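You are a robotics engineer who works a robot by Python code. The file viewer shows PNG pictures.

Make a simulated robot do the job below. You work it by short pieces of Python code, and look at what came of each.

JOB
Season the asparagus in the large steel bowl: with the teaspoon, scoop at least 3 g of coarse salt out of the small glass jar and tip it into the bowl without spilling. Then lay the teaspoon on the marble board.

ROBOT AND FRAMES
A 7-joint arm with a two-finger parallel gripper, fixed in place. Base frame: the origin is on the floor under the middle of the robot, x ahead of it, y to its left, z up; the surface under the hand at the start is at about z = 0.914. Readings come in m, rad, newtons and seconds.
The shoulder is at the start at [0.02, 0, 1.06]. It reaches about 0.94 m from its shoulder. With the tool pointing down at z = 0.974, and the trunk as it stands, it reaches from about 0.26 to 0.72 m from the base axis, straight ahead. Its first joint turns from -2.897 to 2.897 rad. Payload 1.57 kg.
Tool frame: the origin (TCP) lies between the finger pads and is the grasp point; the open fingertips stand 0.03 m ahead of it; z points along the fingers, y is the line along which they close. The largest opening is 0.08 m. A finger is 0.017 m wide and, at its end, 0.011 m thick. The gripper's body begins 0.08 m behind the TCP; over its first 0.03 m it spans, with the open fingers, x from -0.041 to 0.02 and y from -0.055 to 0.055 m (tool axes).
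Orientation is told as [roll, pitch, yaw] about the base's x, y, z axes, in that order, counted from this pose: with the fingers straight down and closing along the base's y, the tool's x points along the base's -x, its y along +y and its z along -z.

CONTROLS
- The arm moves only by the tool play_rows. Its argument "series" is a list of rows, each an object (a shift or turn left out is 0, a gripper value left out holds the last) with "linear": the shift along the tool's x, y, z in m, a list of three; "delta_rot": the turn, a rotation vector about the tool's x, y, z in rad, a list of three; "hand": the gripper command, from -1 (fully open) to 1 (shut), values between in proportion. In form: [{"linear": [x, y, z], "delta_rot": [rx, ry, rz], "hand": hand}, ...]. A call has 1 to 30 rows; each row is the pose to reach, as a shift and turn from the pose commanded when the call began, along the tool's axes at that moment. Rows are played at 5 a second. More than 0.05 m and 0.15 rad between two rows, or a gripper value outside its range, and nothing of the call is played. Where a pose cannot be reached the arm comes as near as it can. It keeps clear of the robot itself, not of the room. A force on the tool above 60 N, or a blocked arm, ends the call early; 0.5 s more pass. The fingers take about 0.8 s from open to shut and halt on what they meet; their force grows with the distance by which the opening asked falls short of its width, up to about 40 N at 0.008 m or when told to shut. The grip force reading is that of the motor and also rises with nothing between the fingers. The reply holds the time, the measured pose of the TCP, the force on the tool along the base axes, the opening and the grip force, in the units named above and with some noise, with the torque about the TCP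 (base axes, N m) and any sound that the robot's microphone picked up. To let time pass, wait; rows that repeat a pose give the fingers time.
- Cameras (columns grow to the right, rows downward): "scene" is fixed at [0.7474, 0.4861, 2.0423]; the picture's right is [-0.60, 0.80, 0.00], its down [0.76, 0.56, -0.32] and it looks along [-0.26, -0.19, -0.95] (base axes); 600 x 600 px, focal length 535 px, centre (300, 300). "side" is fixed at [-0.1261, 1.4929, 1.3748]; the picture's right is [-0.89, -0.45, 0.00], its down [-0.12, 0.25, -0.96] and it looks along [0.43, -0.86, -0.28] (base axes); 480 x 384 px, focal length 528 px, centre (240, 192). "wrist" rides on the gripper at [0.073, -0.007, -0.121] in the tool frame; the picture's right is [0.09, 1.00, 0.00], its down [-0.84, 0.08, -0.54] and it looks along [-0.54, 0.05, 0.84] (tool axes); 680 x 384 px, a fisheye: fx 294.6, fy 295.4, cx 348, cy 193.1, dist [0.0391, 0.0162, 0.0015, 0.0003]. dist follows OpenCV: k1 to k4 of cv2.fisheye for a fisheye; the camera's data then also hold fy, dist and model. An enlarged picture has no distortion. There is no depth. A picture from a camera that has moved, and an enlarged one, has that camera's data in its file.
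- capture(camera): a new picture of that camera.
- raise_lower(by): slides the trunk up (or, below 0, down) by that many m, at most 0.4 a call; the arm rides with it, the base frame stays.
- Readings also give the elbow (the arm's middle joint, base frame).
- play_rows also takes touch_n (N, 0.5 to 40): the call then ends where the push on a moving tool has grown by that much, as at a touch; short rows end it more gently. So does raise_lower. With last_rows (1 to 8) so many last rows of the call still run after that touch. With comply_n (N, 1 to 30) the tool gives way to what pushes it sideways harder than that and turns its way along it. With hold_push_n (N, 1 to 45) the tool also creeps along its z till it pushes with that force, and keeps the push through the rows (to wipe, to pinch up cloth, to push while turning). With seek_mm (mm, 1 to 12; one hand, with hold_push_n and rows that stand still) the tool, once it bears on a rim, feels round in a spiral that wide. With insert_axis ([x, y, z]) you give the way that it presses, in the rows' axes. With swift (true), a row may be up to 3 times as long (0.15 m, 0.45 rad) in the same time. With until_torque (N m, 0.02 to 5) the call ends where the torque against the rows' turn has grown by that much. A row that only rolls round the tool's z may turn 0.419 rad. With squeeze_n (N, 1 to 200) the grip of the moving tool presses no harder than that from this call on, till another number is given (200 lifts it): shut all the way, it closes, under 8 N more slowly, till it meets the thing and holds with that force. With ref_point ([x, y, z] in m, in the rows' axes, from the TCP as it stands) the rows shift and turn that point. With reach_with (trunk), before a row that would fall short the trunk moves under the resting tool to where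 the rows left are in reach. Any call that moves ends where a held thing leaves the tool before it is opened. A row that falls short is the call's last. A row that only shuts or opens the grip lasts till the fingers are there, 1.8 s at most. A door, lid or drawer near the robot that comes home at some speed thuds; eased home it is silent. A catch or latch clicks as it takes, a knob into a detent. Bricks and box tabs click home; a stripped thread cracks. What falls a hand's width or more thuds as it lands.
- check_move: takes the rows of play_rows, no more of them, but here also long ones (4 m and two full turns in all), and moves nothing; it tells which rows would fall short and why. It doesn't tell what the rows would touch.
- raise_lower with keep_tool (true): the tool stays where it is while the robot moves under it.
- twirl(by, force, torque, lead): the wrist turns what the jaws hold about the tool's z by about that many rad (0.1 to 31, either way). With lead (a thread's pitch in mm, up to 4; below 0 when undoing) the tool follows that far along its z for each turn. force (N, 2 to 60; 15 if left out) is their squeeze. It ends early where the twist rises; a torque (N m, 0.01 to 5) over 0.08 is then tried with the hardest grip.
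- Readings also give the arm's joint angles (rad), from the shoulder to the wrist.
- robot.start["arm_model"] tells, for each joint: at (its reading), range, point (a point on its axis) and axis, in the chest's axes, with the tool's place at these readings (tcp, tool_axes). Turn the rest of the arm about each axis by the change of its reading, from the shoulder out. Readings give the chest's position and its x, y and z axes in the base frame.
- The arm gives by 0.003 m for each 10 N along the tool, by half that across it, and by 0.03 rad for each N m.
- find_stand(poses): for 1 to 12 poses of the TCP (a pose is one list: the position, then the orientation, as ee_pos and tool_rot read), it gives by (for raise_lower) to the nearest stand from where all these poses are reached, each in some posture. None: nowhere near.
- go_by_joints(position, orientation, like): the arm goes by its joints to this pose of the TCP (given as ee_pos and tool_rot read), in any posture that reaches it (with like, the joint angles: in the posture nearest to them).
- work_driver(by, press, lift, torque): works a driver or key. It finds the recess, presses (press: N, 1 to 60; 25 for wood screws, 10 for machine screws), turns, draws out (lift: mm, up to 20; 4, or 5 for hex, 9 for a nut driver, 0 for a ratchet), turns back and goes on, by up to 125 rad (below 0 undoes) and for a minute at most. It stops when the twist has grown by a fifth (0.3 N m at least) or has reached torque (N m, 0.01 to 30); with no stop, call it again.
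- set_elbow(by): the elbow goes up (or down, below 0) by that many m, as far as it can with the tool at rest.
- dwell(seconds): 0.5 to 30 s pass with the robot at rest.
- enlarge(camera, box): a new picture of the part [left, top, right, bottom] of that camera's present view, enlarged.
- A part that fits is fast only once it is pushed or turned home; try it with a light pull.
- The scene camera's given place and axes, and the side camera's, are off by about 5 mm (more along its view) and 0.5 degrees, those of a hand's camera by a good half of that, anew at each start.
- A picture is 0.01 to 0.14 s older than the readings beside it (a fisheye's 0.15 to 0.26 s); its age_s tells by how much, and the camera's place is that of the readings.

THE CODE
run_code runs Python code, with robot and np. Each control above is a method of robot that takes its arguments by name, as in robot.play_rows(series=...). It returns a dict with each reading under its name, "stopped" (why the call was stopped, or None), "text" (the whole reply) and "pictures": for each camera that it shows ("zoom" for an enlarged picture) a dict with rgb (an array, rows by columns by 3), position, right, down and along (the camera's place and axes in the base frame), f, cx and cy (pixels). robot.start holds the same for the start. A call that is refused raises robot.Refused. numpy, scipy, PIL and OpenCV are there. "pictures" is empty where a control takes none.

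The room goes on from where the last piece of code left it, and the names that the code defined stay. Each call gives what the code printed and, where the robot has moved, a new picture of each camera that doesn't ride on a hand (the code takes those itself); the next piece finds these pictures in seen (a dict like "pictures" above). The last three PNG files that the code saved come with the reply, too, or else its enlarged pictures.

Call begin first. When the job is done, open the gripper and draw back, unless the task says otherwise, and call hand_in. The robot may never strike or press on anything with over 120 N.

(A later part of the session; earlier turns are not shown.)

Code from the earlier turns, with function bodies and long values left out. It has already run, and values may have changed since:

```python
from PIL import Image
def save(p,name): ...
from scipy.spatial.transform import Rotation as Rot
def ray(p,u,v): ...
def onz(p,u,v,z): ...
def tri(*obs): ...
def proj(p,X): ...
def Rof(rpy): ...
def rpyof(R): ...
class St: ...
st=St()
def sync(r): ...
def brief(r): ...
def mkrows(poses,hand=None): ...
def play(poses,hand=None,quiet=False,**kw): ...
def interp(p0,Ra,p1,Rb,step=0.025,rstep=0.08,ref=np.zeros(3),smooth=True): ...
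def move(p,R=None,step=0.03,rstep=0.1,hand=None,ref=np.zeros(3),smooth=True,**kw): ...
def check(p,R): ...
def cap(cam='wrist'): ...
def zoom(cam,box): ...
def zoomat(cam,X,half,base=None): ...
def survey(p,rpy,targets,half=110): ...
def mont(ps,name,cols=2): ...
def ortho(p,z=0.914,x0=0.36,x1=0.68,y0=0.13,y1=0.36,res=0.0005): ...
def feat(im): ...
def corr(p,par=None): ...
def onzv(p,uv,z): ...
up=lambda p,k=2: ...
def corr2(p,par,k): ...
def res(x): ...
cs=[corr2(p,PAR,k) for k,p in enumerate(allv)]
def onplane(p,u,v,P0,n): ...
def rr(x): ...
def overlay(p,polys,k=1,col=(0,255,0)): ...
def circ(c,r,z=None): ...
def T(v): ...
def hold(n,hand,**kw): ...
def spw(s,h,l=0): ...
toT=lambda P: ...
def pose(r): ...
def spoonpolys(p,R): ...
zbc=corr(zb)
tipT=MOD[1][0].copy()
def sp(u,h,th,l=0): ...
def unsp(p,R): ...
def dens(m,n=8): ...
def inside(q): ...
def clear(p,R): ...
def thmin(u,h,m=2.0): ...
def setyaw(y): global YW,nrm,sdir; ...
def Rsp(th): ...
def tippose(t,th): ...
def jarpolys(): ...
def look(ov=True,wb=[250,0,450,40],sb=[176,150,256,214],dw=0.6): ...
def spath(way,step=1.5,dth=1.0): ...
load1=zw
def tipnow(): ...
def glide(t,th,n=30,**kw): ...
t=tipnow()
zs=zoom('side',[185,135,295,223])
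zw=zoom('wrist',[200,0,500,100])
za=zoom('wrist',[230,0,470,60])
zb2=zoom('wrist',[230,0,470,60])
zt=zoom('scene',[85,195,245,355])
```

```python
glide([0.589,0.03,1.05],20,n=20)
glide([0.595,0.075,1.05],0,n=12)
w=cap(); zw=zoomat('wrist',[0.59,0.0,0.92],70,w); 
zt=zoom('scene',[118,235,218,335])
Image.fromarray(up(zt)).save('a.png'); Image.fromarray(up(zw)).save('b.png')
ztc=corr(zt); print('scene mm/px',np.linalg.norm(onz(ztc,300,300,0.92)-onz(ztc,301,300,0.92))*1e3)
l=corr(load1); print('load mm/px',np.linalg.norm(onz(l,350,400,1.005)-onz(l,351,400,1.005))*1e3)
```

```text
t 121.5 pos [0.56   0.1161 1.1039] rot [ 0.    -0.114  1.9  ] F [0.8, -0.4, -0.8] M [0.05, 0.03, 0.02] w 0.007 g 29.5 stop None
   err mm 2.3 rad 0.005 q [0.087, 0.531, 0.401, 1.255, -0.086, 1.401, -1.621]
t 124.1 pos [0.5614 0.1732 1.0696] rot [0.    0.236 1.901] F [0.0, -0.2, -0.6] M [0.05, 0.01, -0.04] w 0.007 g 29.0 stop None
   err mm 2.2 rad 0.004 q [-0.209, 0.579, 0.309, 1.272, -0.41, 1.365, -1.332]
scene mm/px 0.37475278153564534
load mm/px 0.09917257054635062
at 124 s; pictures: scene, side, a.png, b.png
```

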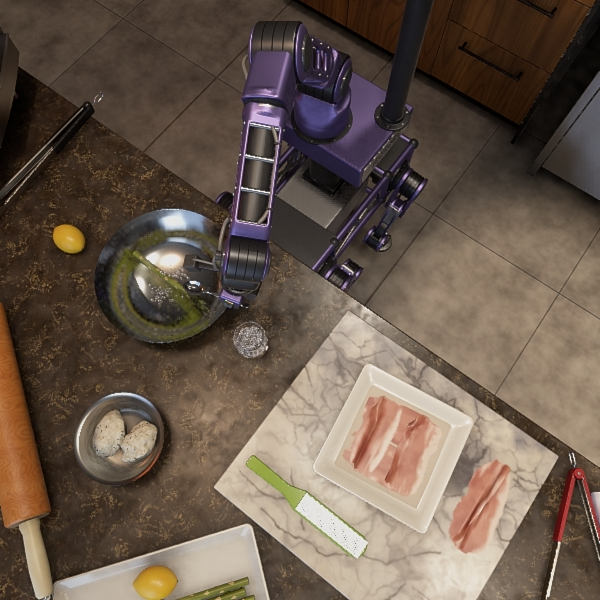

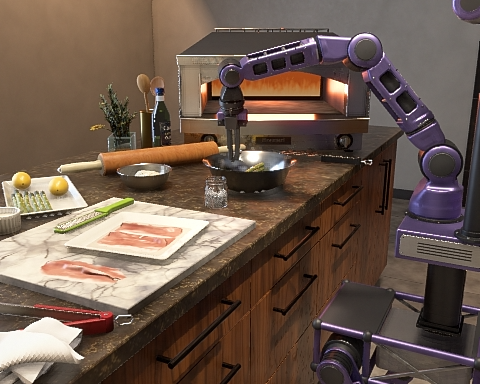

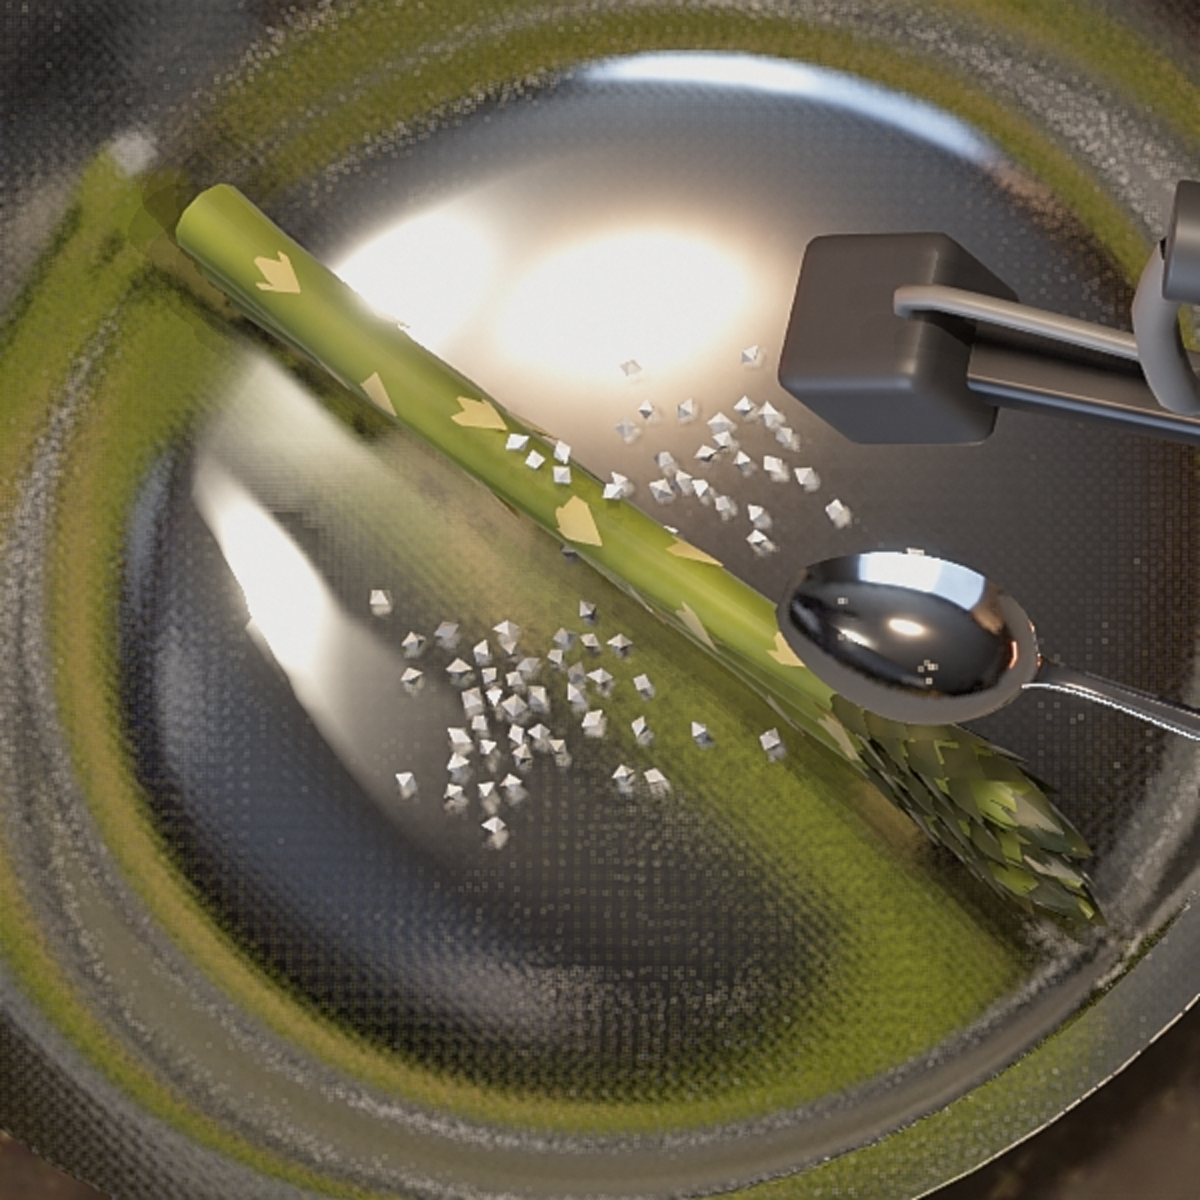

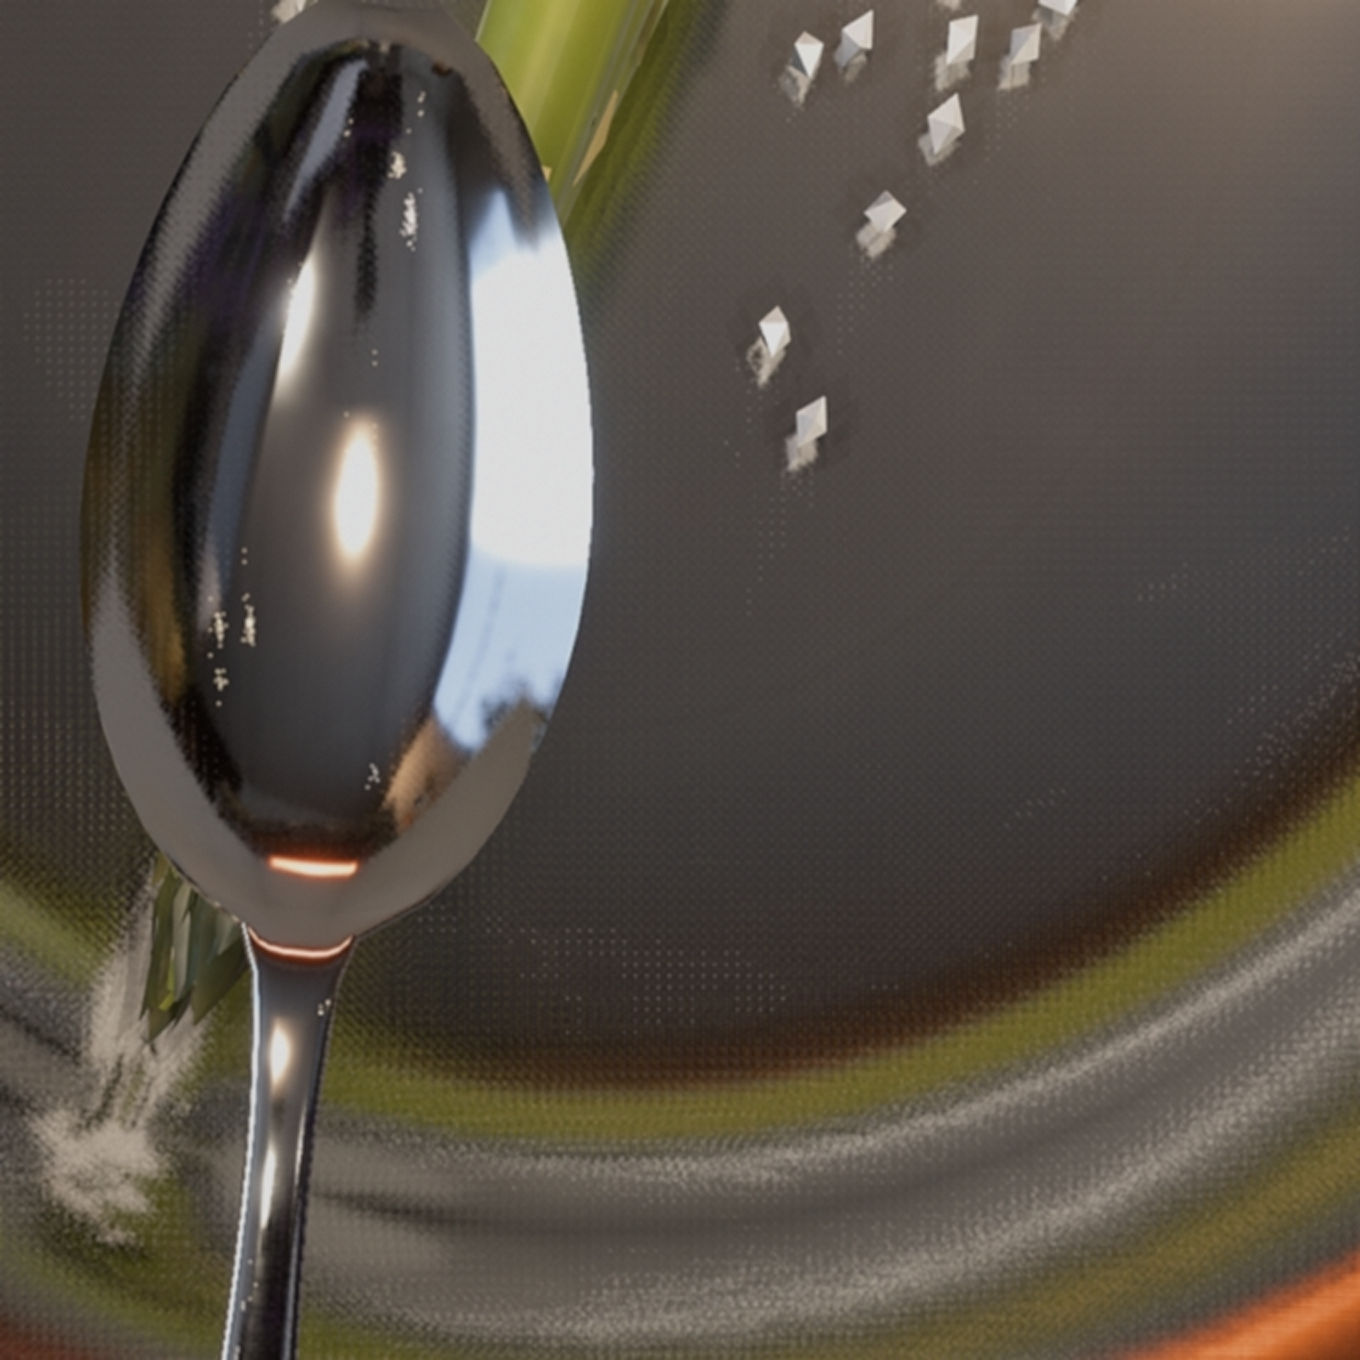

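```python
move(*sp(10,135,10),ref=tipT,step=0.02,quiet=True)
move(*sp(-2,105,70),ref=tipT,step=0.015,rstep=0.07,quiet=True)
move(*sp(-2,52,70),ref=tipT,step=0.006)
P=spath([(-1,44,68),(3,36,63),(9,29,59.5),(15,24,57),(21,21,55),(26,20.5,53)],step=1.4); print(len(P),min(clear(*p)[0] for p in P),min(clear(*p)[1] for p in P))
play(P,touch_n=5)
r,zw,zs=look(); print(r.get('mean force'))
```

```text
t 134.8 pos [0.5848 0.2468 1.0724] rot [ 0.002 -0.982  1.897] F [0.3, 0.4, 0.0] M [-0.01, 0.02, 0.02] w 0.007 g 28.7 stop None
   err mm 1.3 rad 0.002 q [0.262, 0.934, 0.763, 1.093, 0.398, 1.358, -1.723]
33 3.2 5.3
t 142.3 pos [0.5835 0.2486 1.0312] rot [ 0.    -0.692  1.902] F [-0.9, 0.2, -0.5] M [-0.02, 0.03, 0.01] w 0.007 g 28.9 stop None
   err mm 1.0 rad 0.007 q [0.15, 0.867, 0.648, 1.133, 0.223, 1.278, -1.66]
t 142.9 pos [0.5835 0.2486 1.0312] rot [ 0.    -0.692  1.902] F [-0.8, 1.2, -0.2] M [-0.02, 0.04, 0.03] w 0.007 g 29.0 stop None
spoon [26.2679 20.1008 53.3997  0.5355] cmd [26.  20.5 53.   0. ] clear (3.7, 5.0)
[-0.17, 0.17, 0.35]
at 143 s; pictures: scene, side, a.png, b.png
```

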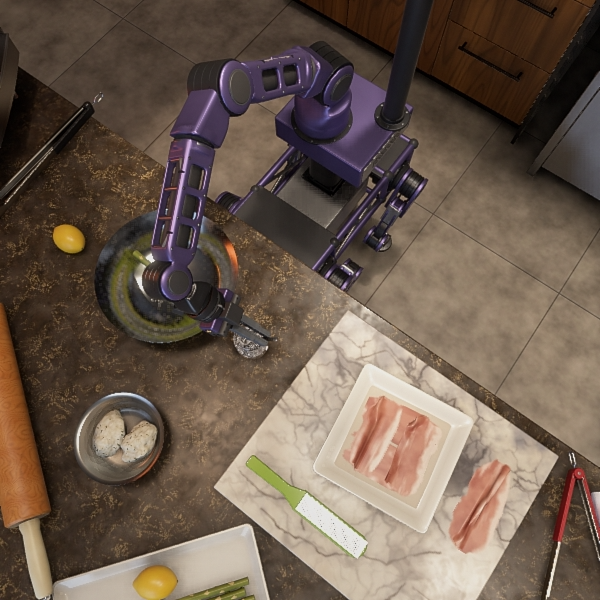

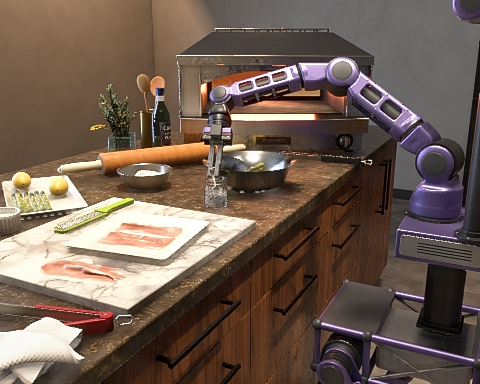

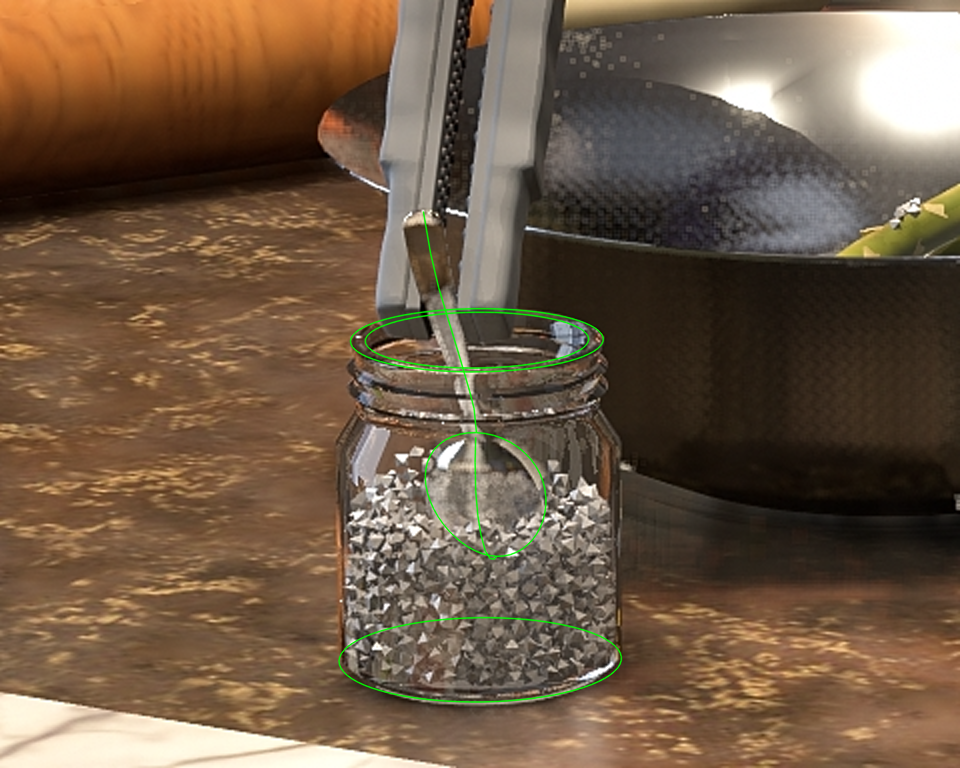

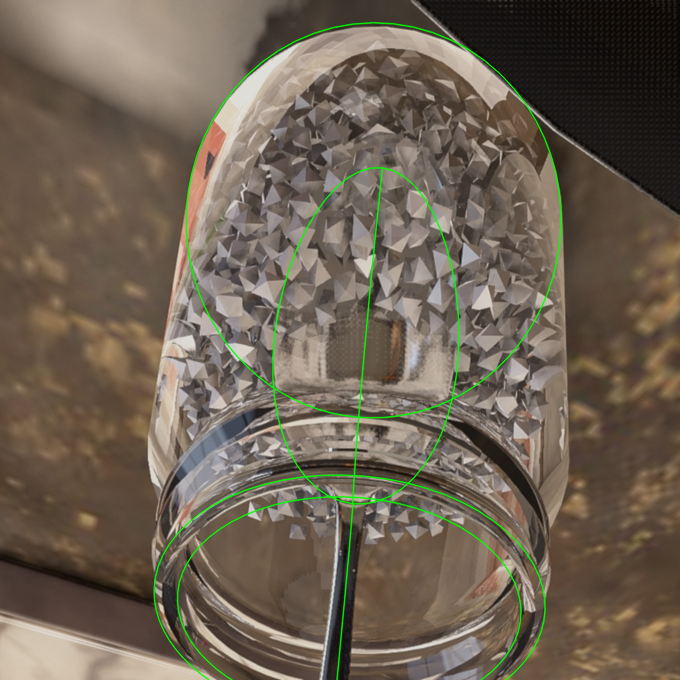

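```python
P=spath([(27.5,26,49),(27.8,32,45),(27.8,40,39.5),(27.8,46,34.8),(27.5,52,30)],step=1.2); print(len(P),min(clear(*p)[0] for p in P),min(clear(*p)[1] for p in P))
play(P,touch_n=5); print(unsp(*pose(st.last)),clear(*pose(st.last)))
if not st.last['stopped']:
    P=spath([(25,57,26.5),(22.8,62,22),(22.3,68,16),(22.3,74,10),(22.3,80,4),(22.3,86,-2),(22.3,92,-6)],step=1.3,dth=1.3)
    play(P[:16],touch_n=5); print(unsp(*pose(st.last)),clear(*pose(st.last)))
    if not st.last['stopped']: play(P[16:],touch_n=5)
r,zw,zs=look(ov=False,wb=[290,0,420,20]); load2=zw
zt=zoom('scene',[201,290,301,390]); save(zt,'c.png')
```

```text
27 2.7 3.5
t 151.8 pos [0.5732 0.2799 1.0358] rot [ 0.001 -0.285  1.899] F [0.2, -0.1, -0.7] M [0.0, 0.02, -0.01] w 0.007 g 29.0 stop None
   err mm 1.2 rad 0.002 q [-0.115, 0.771, 0.482, 1.094, -0.049, 1.299, -1.419]
[27.9214 51.2159 30.0803  0.6873] (2.4, 3.4)
t 155.6 pos [0.5645 0.301  1.0285] rot [-0.001  0.02   1.899] F [-0.8, -0.1, 1.3] M [0.03, 0.02, -0.02] w 0.007 g 29.0 stop None
   err mm 0.8 rad 0.002 q [-0.335, 0.785, 0.353, 1.031, -0.271, 1.368, -1.253]
[22.5742 71.6618 12.6051 -0.6519] (3.2, 3.9)
t 159.1 pos [0.5629 0.3083 1.0129] rot [-0.003  0.337  1.898] F [0.5, 0.2, -0.9] M [0.03, 0.03, 0.0] w 0.007 g 29.1 stop None
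   err mm 2.5 rad 0.008 q [-0.527, 0.857, 0.223, 0.955, -0.489, 1.478, -1.134]
t 159.8 pos [0.5629 0.3084 1.013 ] rot [-0.005  0.337  1.898] F [-0.1, 0.4, -0.1] M [0.01, 0.0, 0.0] w 0.007 g 29.0 stop None
spoon [23.4762 89.1504 -5.5577  0.2897] cmd [22.3 92.  -6.  -0. ] clear (4.8, 7.5)
at 160 s; pictures: scene, side, a.png, b.png, c.png
```

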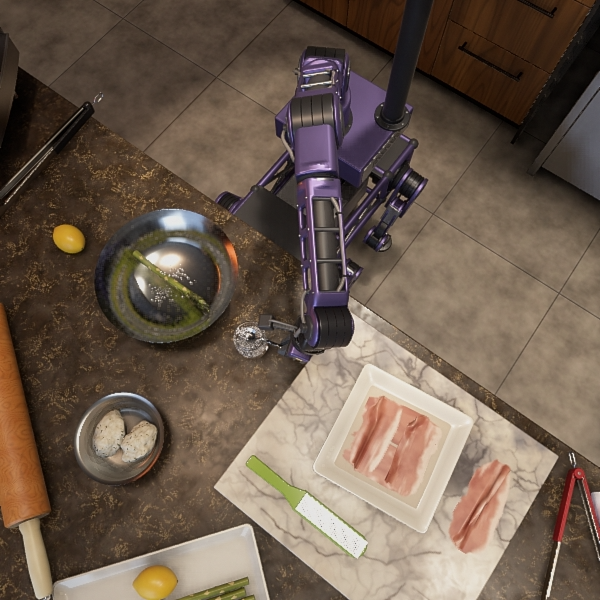

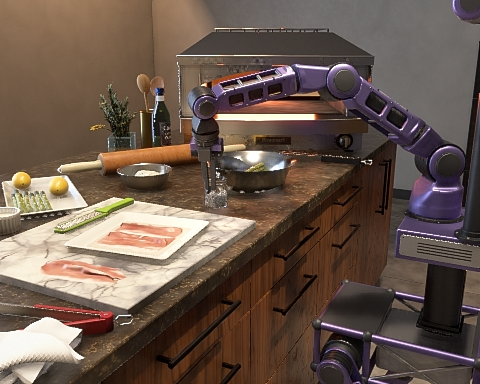

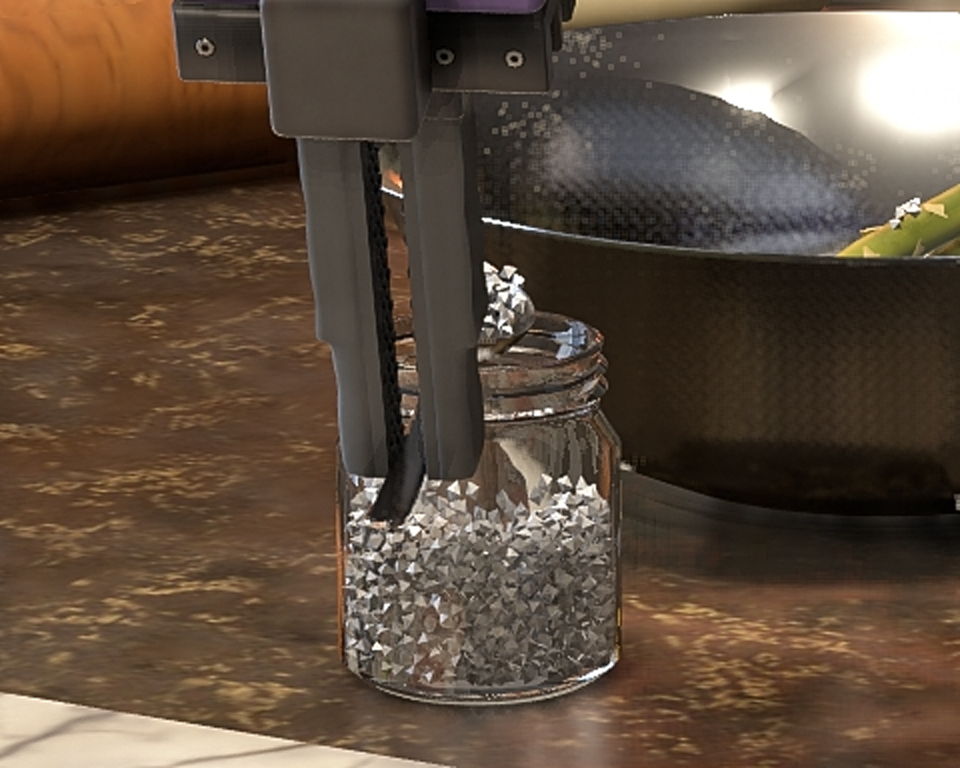

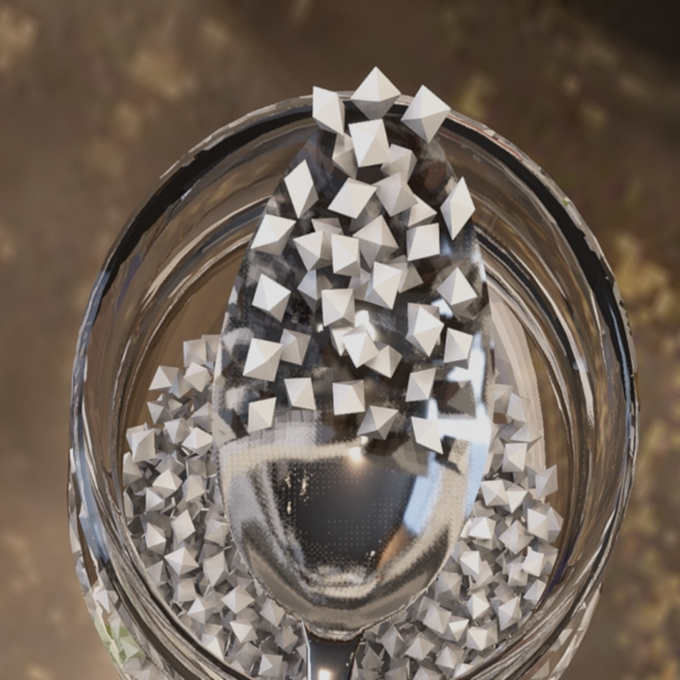

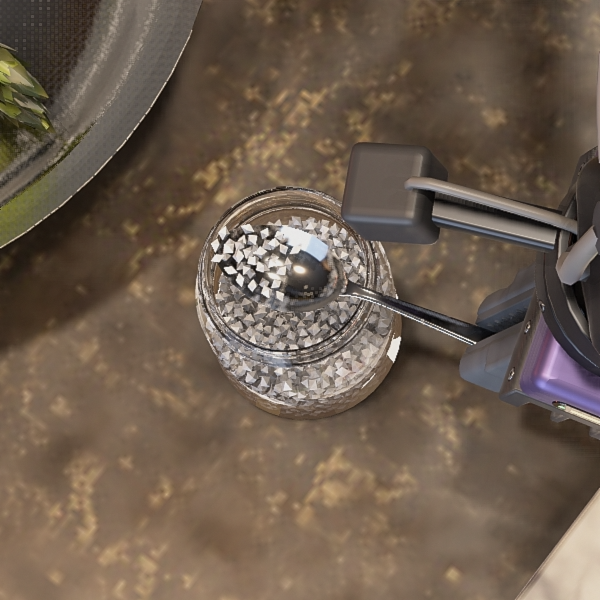

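```python
t=tipnow()
glide([t[0],t[1],1.045],-6,n=22,quiet=True)
glide([0.595,0.085,1.045],-6,n=30,quiet=True)
za=zoom('wrist',[290,0,420,20])
glide([0.592,0.02,1.042],-4,n=18,quiet=True)
glide([0.590,0.02,1.004],18,n=20,quiet=True)
glide([0.589,0.025,0.998],55,n=25,quiet=True)
glide([0.589,0.025,0.998],82,n=18)
r=robot.dwell(seconds=1.0)
zb2=zoom('wrist',[290,0,420,20])
mont([za,zb2],'a.png')
zt=zoom('scene',[85,195,245,355]); save(zt,'b.png')
zt=zoom('scene',[200,290,450,540]); Image.fromarray(up(zt)).save('c.png'); zbo=corr(zt)
```

```text
t 187.7 pos [0.5921 0.0188 1.104 ] rot [-0.004 -1.194  1.902] F [-0.6, 0.1, -0.1] M [0.02, 0.04, 0.01] w 0.007 g 29.2 stop None
   err mm 2.5 rad 0.004 q [0.506, 1.016, 0.585, 0.86, 0.607, 1.852, -1.911]
at 189 s; pictures: scene, side, a.png, b.png, c.png
```

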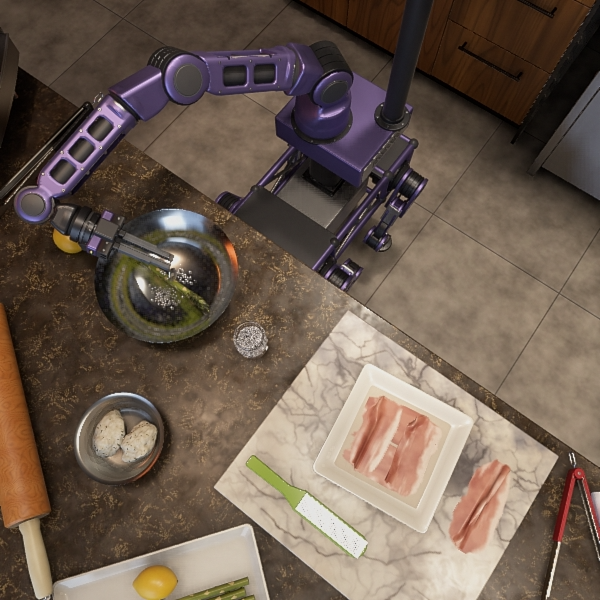

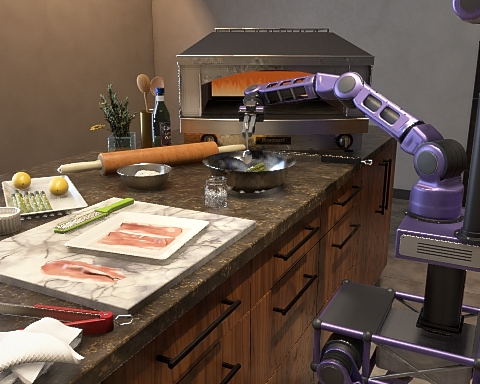

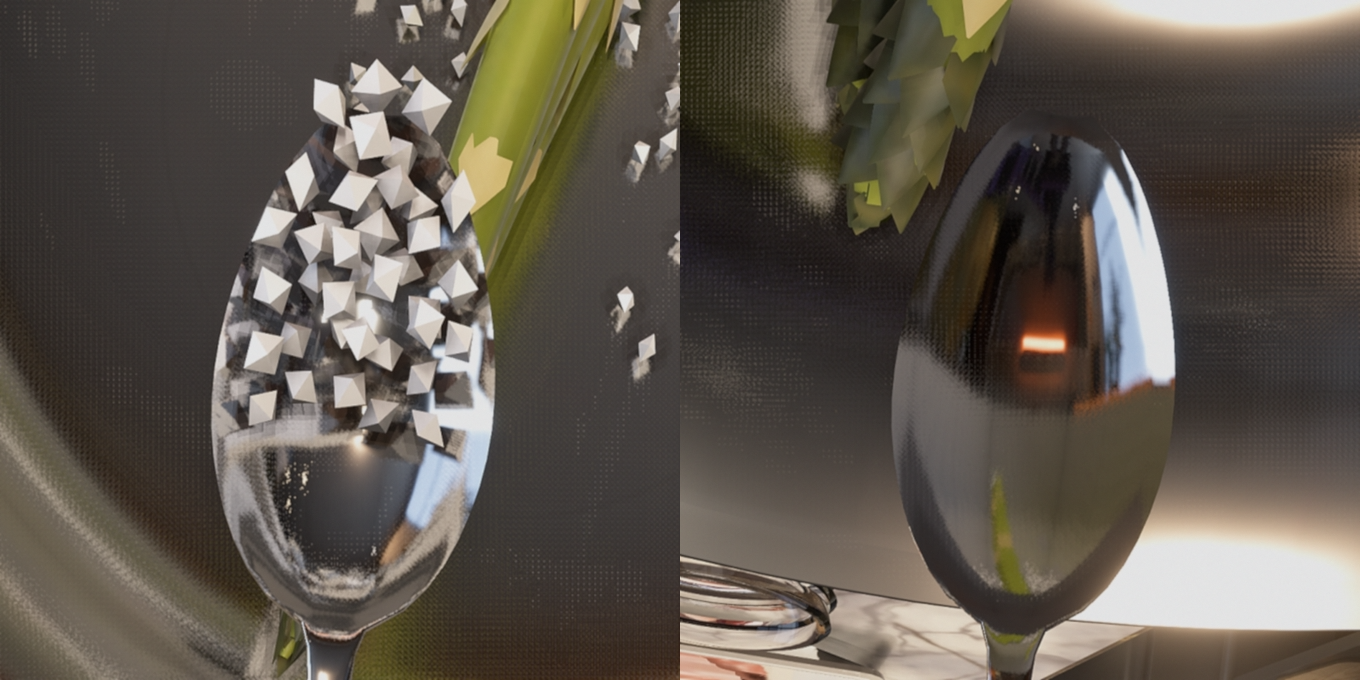

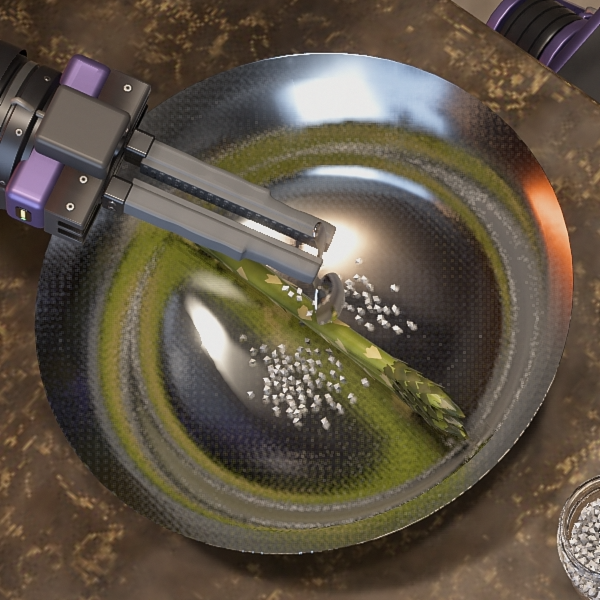

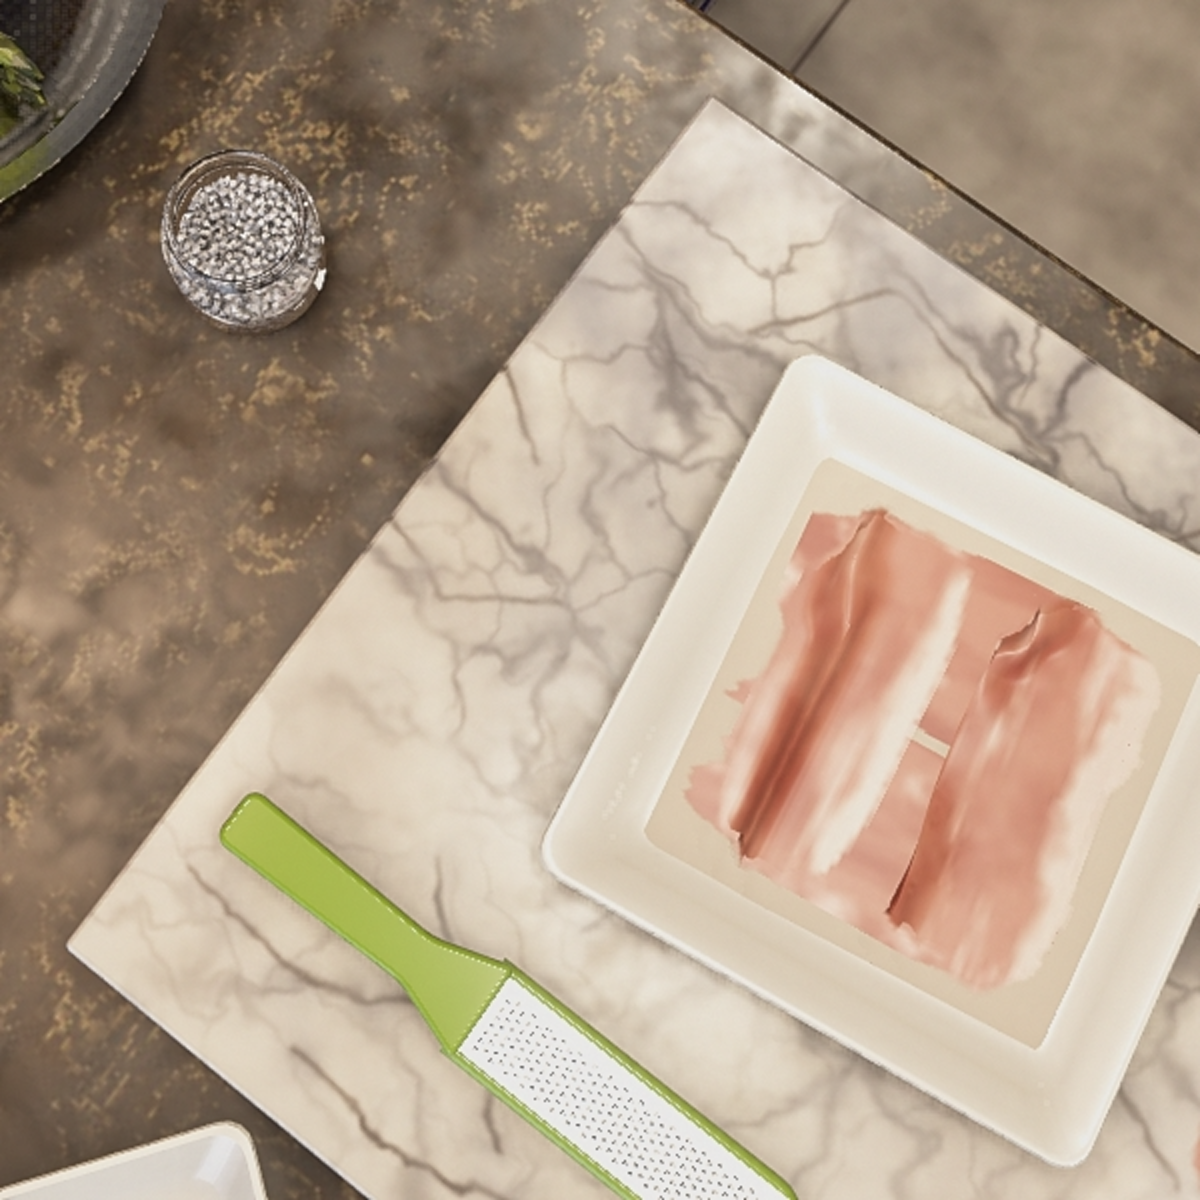

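```python
print('corner',tri((zbo,712/2,97/2),(cs[7],266,305)))
for uv in [(712,97),(68,945)]: print('board',onz(zbo,uv[0]/2,uv[1]/2,0.934))
for uv in [(797,355),(542,850)]: print('plate',onz(zbo,uv[0]/2,uv[1]/2,0.95))
print('grater',onz(zbo,257/2,795/2,0.94))
glide([0.589,0.05,1.07],15,n=18,quiet=True)
glide([0.56,0.20,1.08],0,n=14,quiet=True)
setyaw(np.pi-0.03)
ptip=np.array([0.61,0.405,0.934+0.0115])
print(robot.check_move(series=mkrows([tippose(ptip+[0,0,0.12],0),tippose(ptip,0)]))['text'])
move(*tippose(ptip+[0,0,0.12],0))
move(*tippose(ptip+[0,0,0.015],0),step=0.015)
r=robot.dwell(seconds=0.6)
zs=zoom('side',[130,175,250,271]); Image.fromarray(overlay(corr(zs),spoonpolys(*pose(r)),2)).save('a.png'); save(cap(),'b.png')
```

```text
corner (array([0.4062, 0.3526, 0.9339]), [0.0009, 0.0009])
board [0.4071 0.3531 0.934 ]
board [0.8621 0.3502 0.934 ]
plate [0.4861 0.4516 0.95  ]
plate [0.717  0.4838 0.95  ]
grater [0.7695 0.3764 0.94  ]
every row is in reach
t 199.9 pos [0.5045 0.408  1.0853] rot [0.001 0.24  3.11 ] F [-0.4, -0.3, -0.3] M [-0.03, 0.03, 0.0] w 0.007 g 29.3 stop None
   err mm 0.6 rad 0.002 q [-0.464, 0.689, 0.546, 1.103, -0.546, 1.306, -2.115]
t 202.4 pos [0.5049 0.4082 0.9822] rot [0.001 0.24  3.108] F [0.1, 0.1, 0.2] M [0.01, 0.03, 0.03] w 0.007 g 29.1 stop None
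   err mm 1.7 rad 0.004 q [-0.463, 0.761, 0.506, 1.285, -0.6, 1.073, -2.023]
at 203 s; pictures: scene, side, a.png, b.png
```

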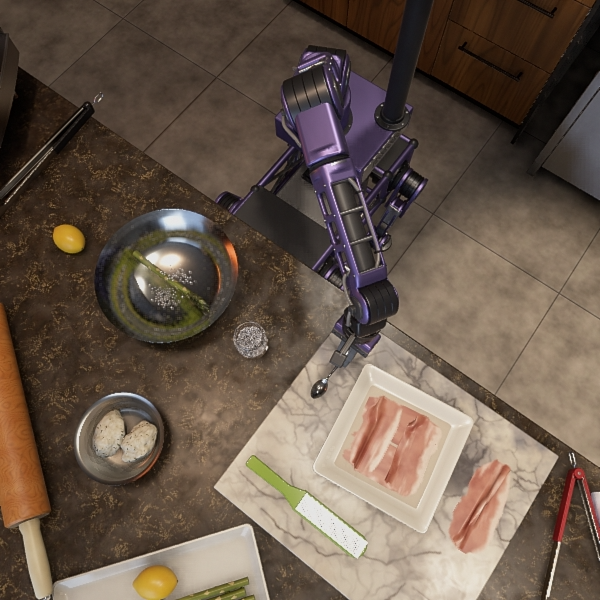

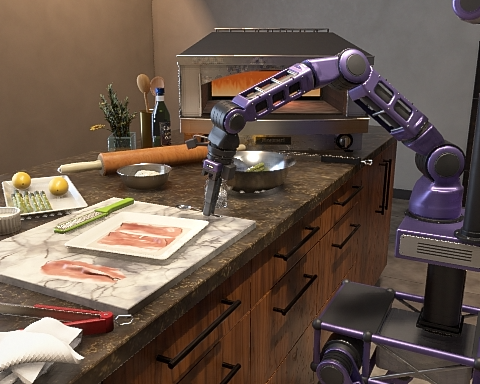

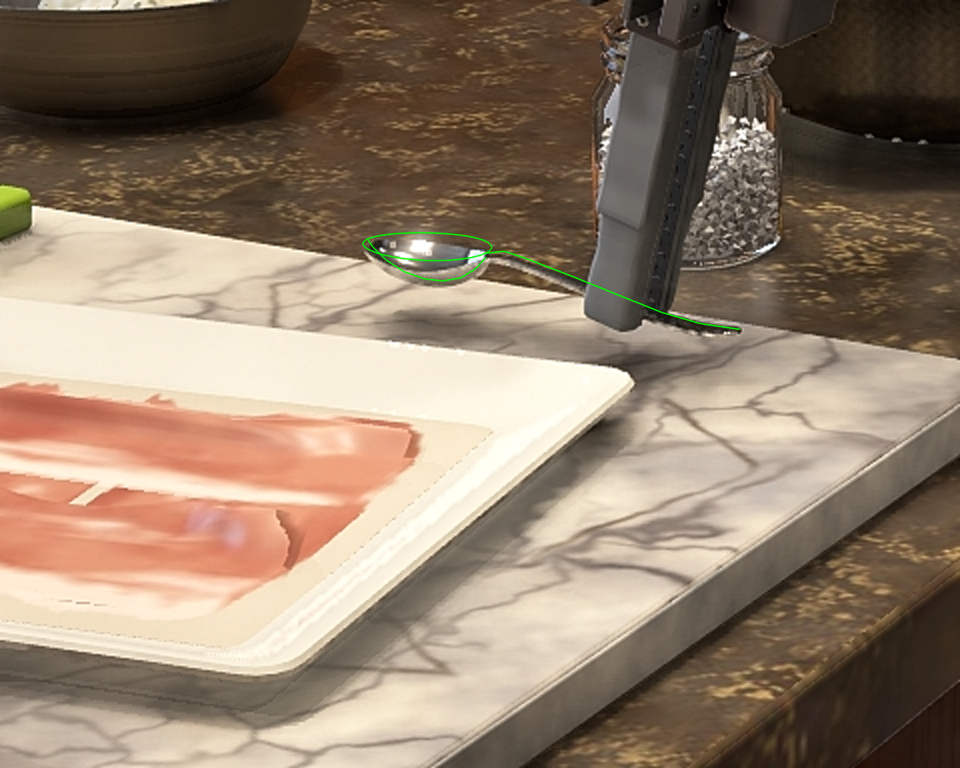

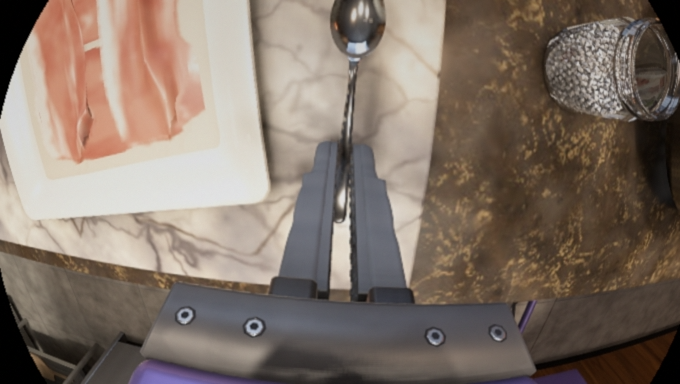

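```python
p1=st.p.copy()
move(p1+[0,0,-0.008],step=0.004,quiet=True)
r=move(p1+[0,0,-0.019],step=0.001,touch_n=2.5,smooth=False); brief(r)
assert r['ee_pos'][2]<0.9675
r=robot.play_rows(series=[{'hand':h} for h in (0.9,0.82,0.75,0.65,0.55,0.45,0.45,0.45)]); brief(r); sync(r)
move(st.p+[0,0,0.03],step=0.006,quiet=True)
move(st.p+[0,0,0.12],hand=0.45,quiet=True)
move([0.40,0.20,1.20],Rof([0,0,1.5]),hand=-1,step=0.04,rstep=0.13)
move([0.36,0.20,1.22],Rof([0,0,0.3]),hand=-1,step=0.04,rstep=0.13)
robot.dwell(seconds=1.5)
zt=zoom('scene',[200,250,400,450]); Image.fromarray(up(zt)).save('a.png')
zt=zoom('scene',[60,170,270,380]); Image.fromarray(up(zt)).save('b.png')
zs=zoom('side',[150,140,310,268]); Image.fromarray(up(zs)).save('c.png')
```

```text
time: 206.8
ee_pos: [0.5039, 0.4068, 0.9652]
tool_rot: [0.001, 0.24, 3.108]
wrist_force: [-0.7, -0.1, 0.2]
moment: [0.01, -0.02, -0.02]
width: 0.007
grasp_force: 29.1
joint angles: [-0.464, 0.775, 0.497, 1.306, -0.611, 1.04, -2.009]
elbow: [0.2579, 0.137, 1.2982]
joints allow a turn about the tool's z of: [5.934, -1.222]
trunk travel left (down, up): [-0.076, 0.039]
chest position: [0.0002, 0.0004, 1.0611]
chest axes: [[1.0, 0.0, 0.0], [0.0, 1.0, 0.0], [0.0, 0.0, 1.0]]
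stopped in row 11: the force on the tool changed by as much as was asked; the commanded pose now lies on the row's line, as far along as the tool got
t 206.8 pos [0.5039 0.4068 0.9652] rot [0.001 0.24  3.108] F [-0.7, -0.1, 0.2] M [0.01, -0.02, -0.02] w 0.007 g 29.1 stop stopped in row 11: the force on the tool changed by as much as was asked; the commanded pose now lies on the row's line, as far along as the tool got
t 208.8 pos [0.5047 0.4068 0.9662] rot [0.001 0.24  3.108] F [0.4, -0.7, 0.1] M [0.0, 0.0, -0.02] w 0.0217 g 0.1 stop None
t 216.5 pos [0.4002 0.1993 1.198 ] rot [-0.002 -0.002  1.507] F [-0.5, -0.1, 0.9] M [0.0, -0.05, -0.01] w 0.0798 g 0.0 stop None
   err mm 2.1 rad 0.008 q [-0.199, 0.122, 0.318, 1.529, -0.038, 1.494, -0.988]
t 220.7 pos [0.3617 0.1992 1.219 ] rot [0.008 0.    0.305] F [-0.7, 0.5, 0.6] M [-0.02, 0.0, 0.01] w 0.0798 g 0.1 stop None
   err mm 2.1 rad 0.009 q [0.307, 0.035, 0.857, 1.58, -0.019, 1.538, 0.244]
at 222 s; pictures: scene, side, a.png, b.png, c.png
```

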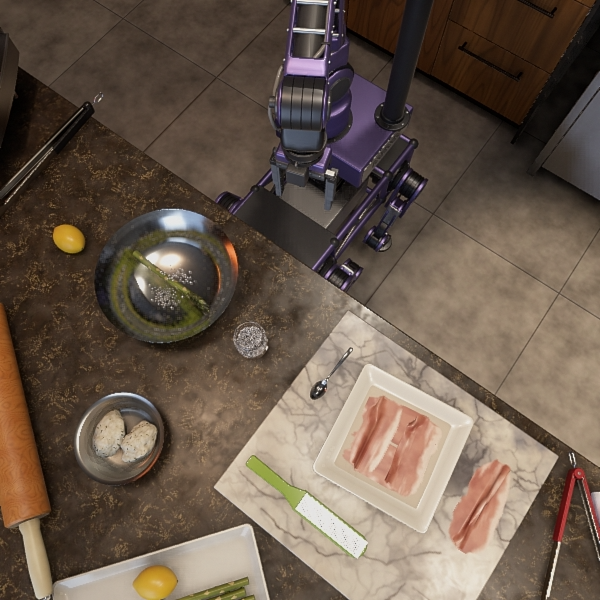

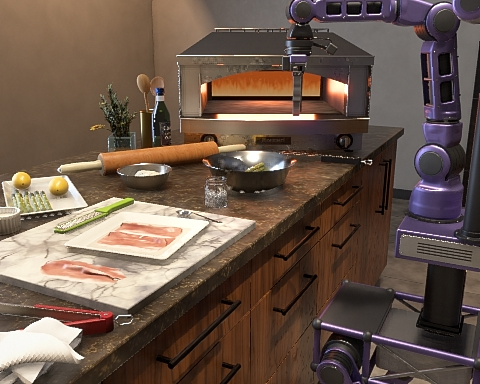

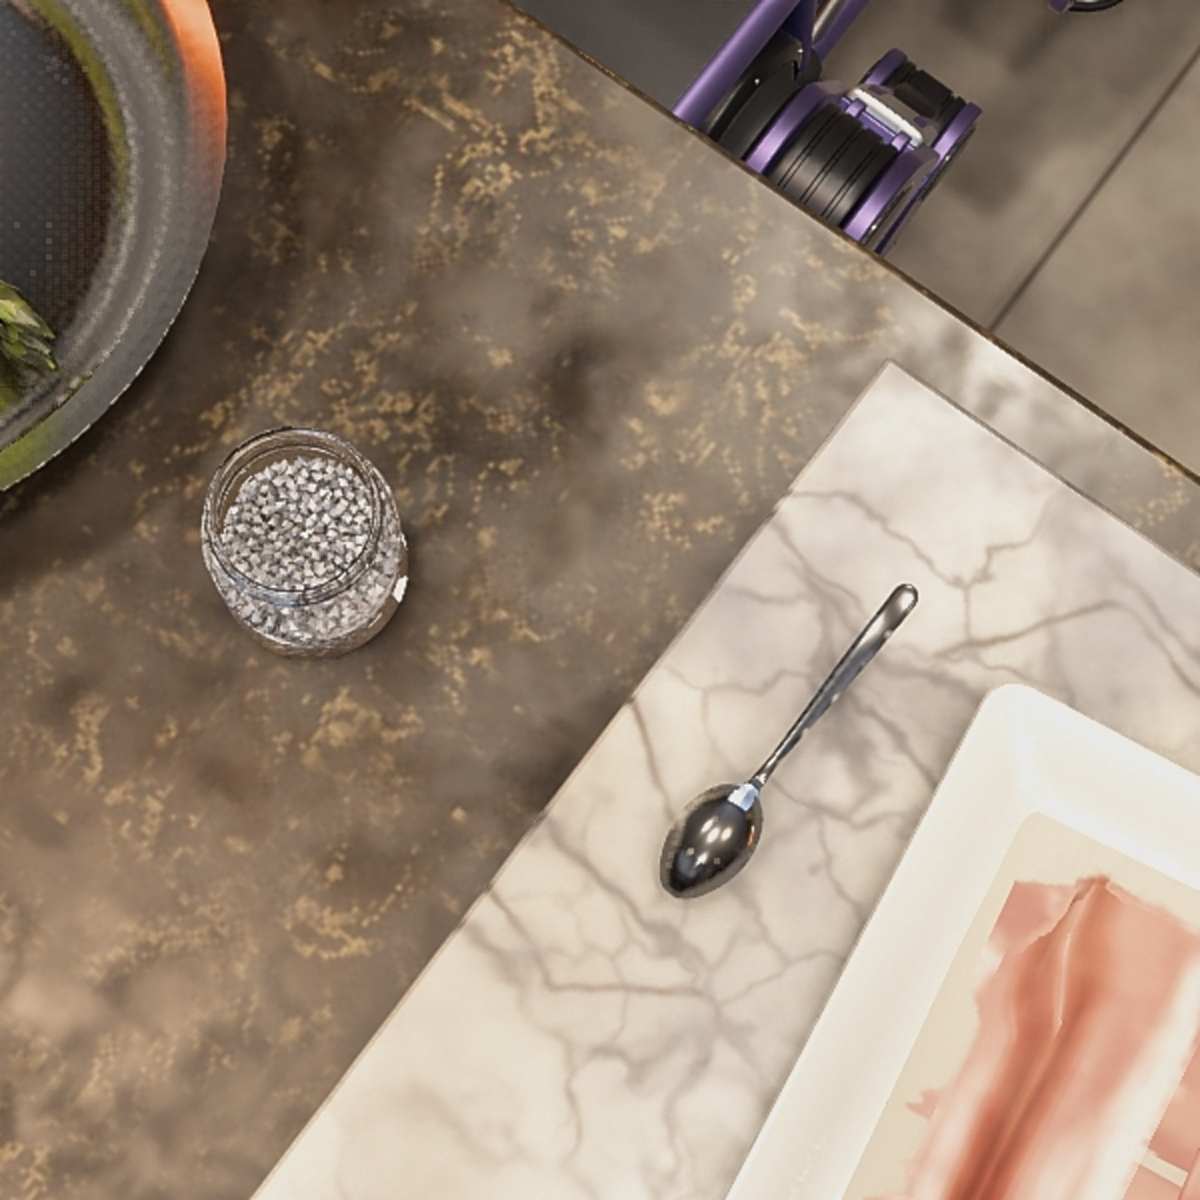

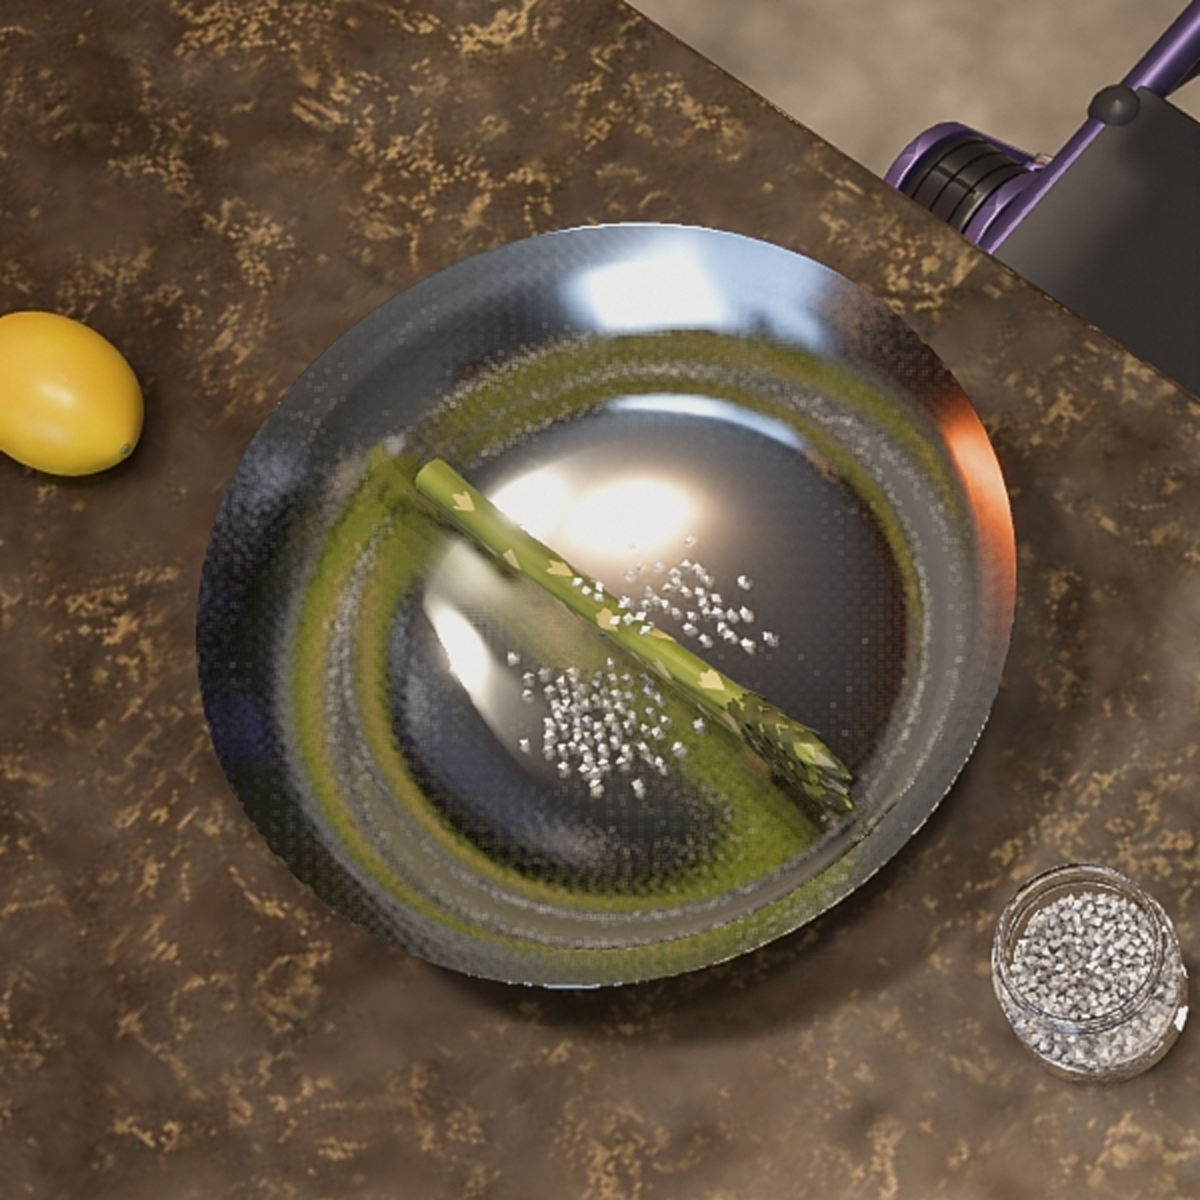

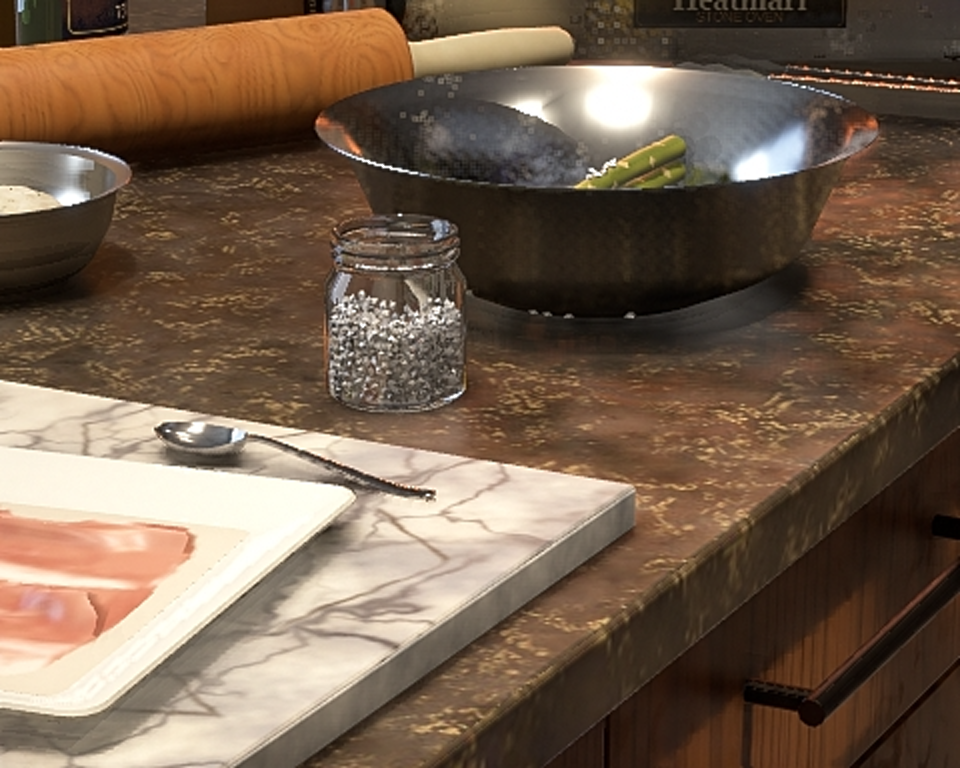

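Request:
hand_in()

```text
Handed in.
```

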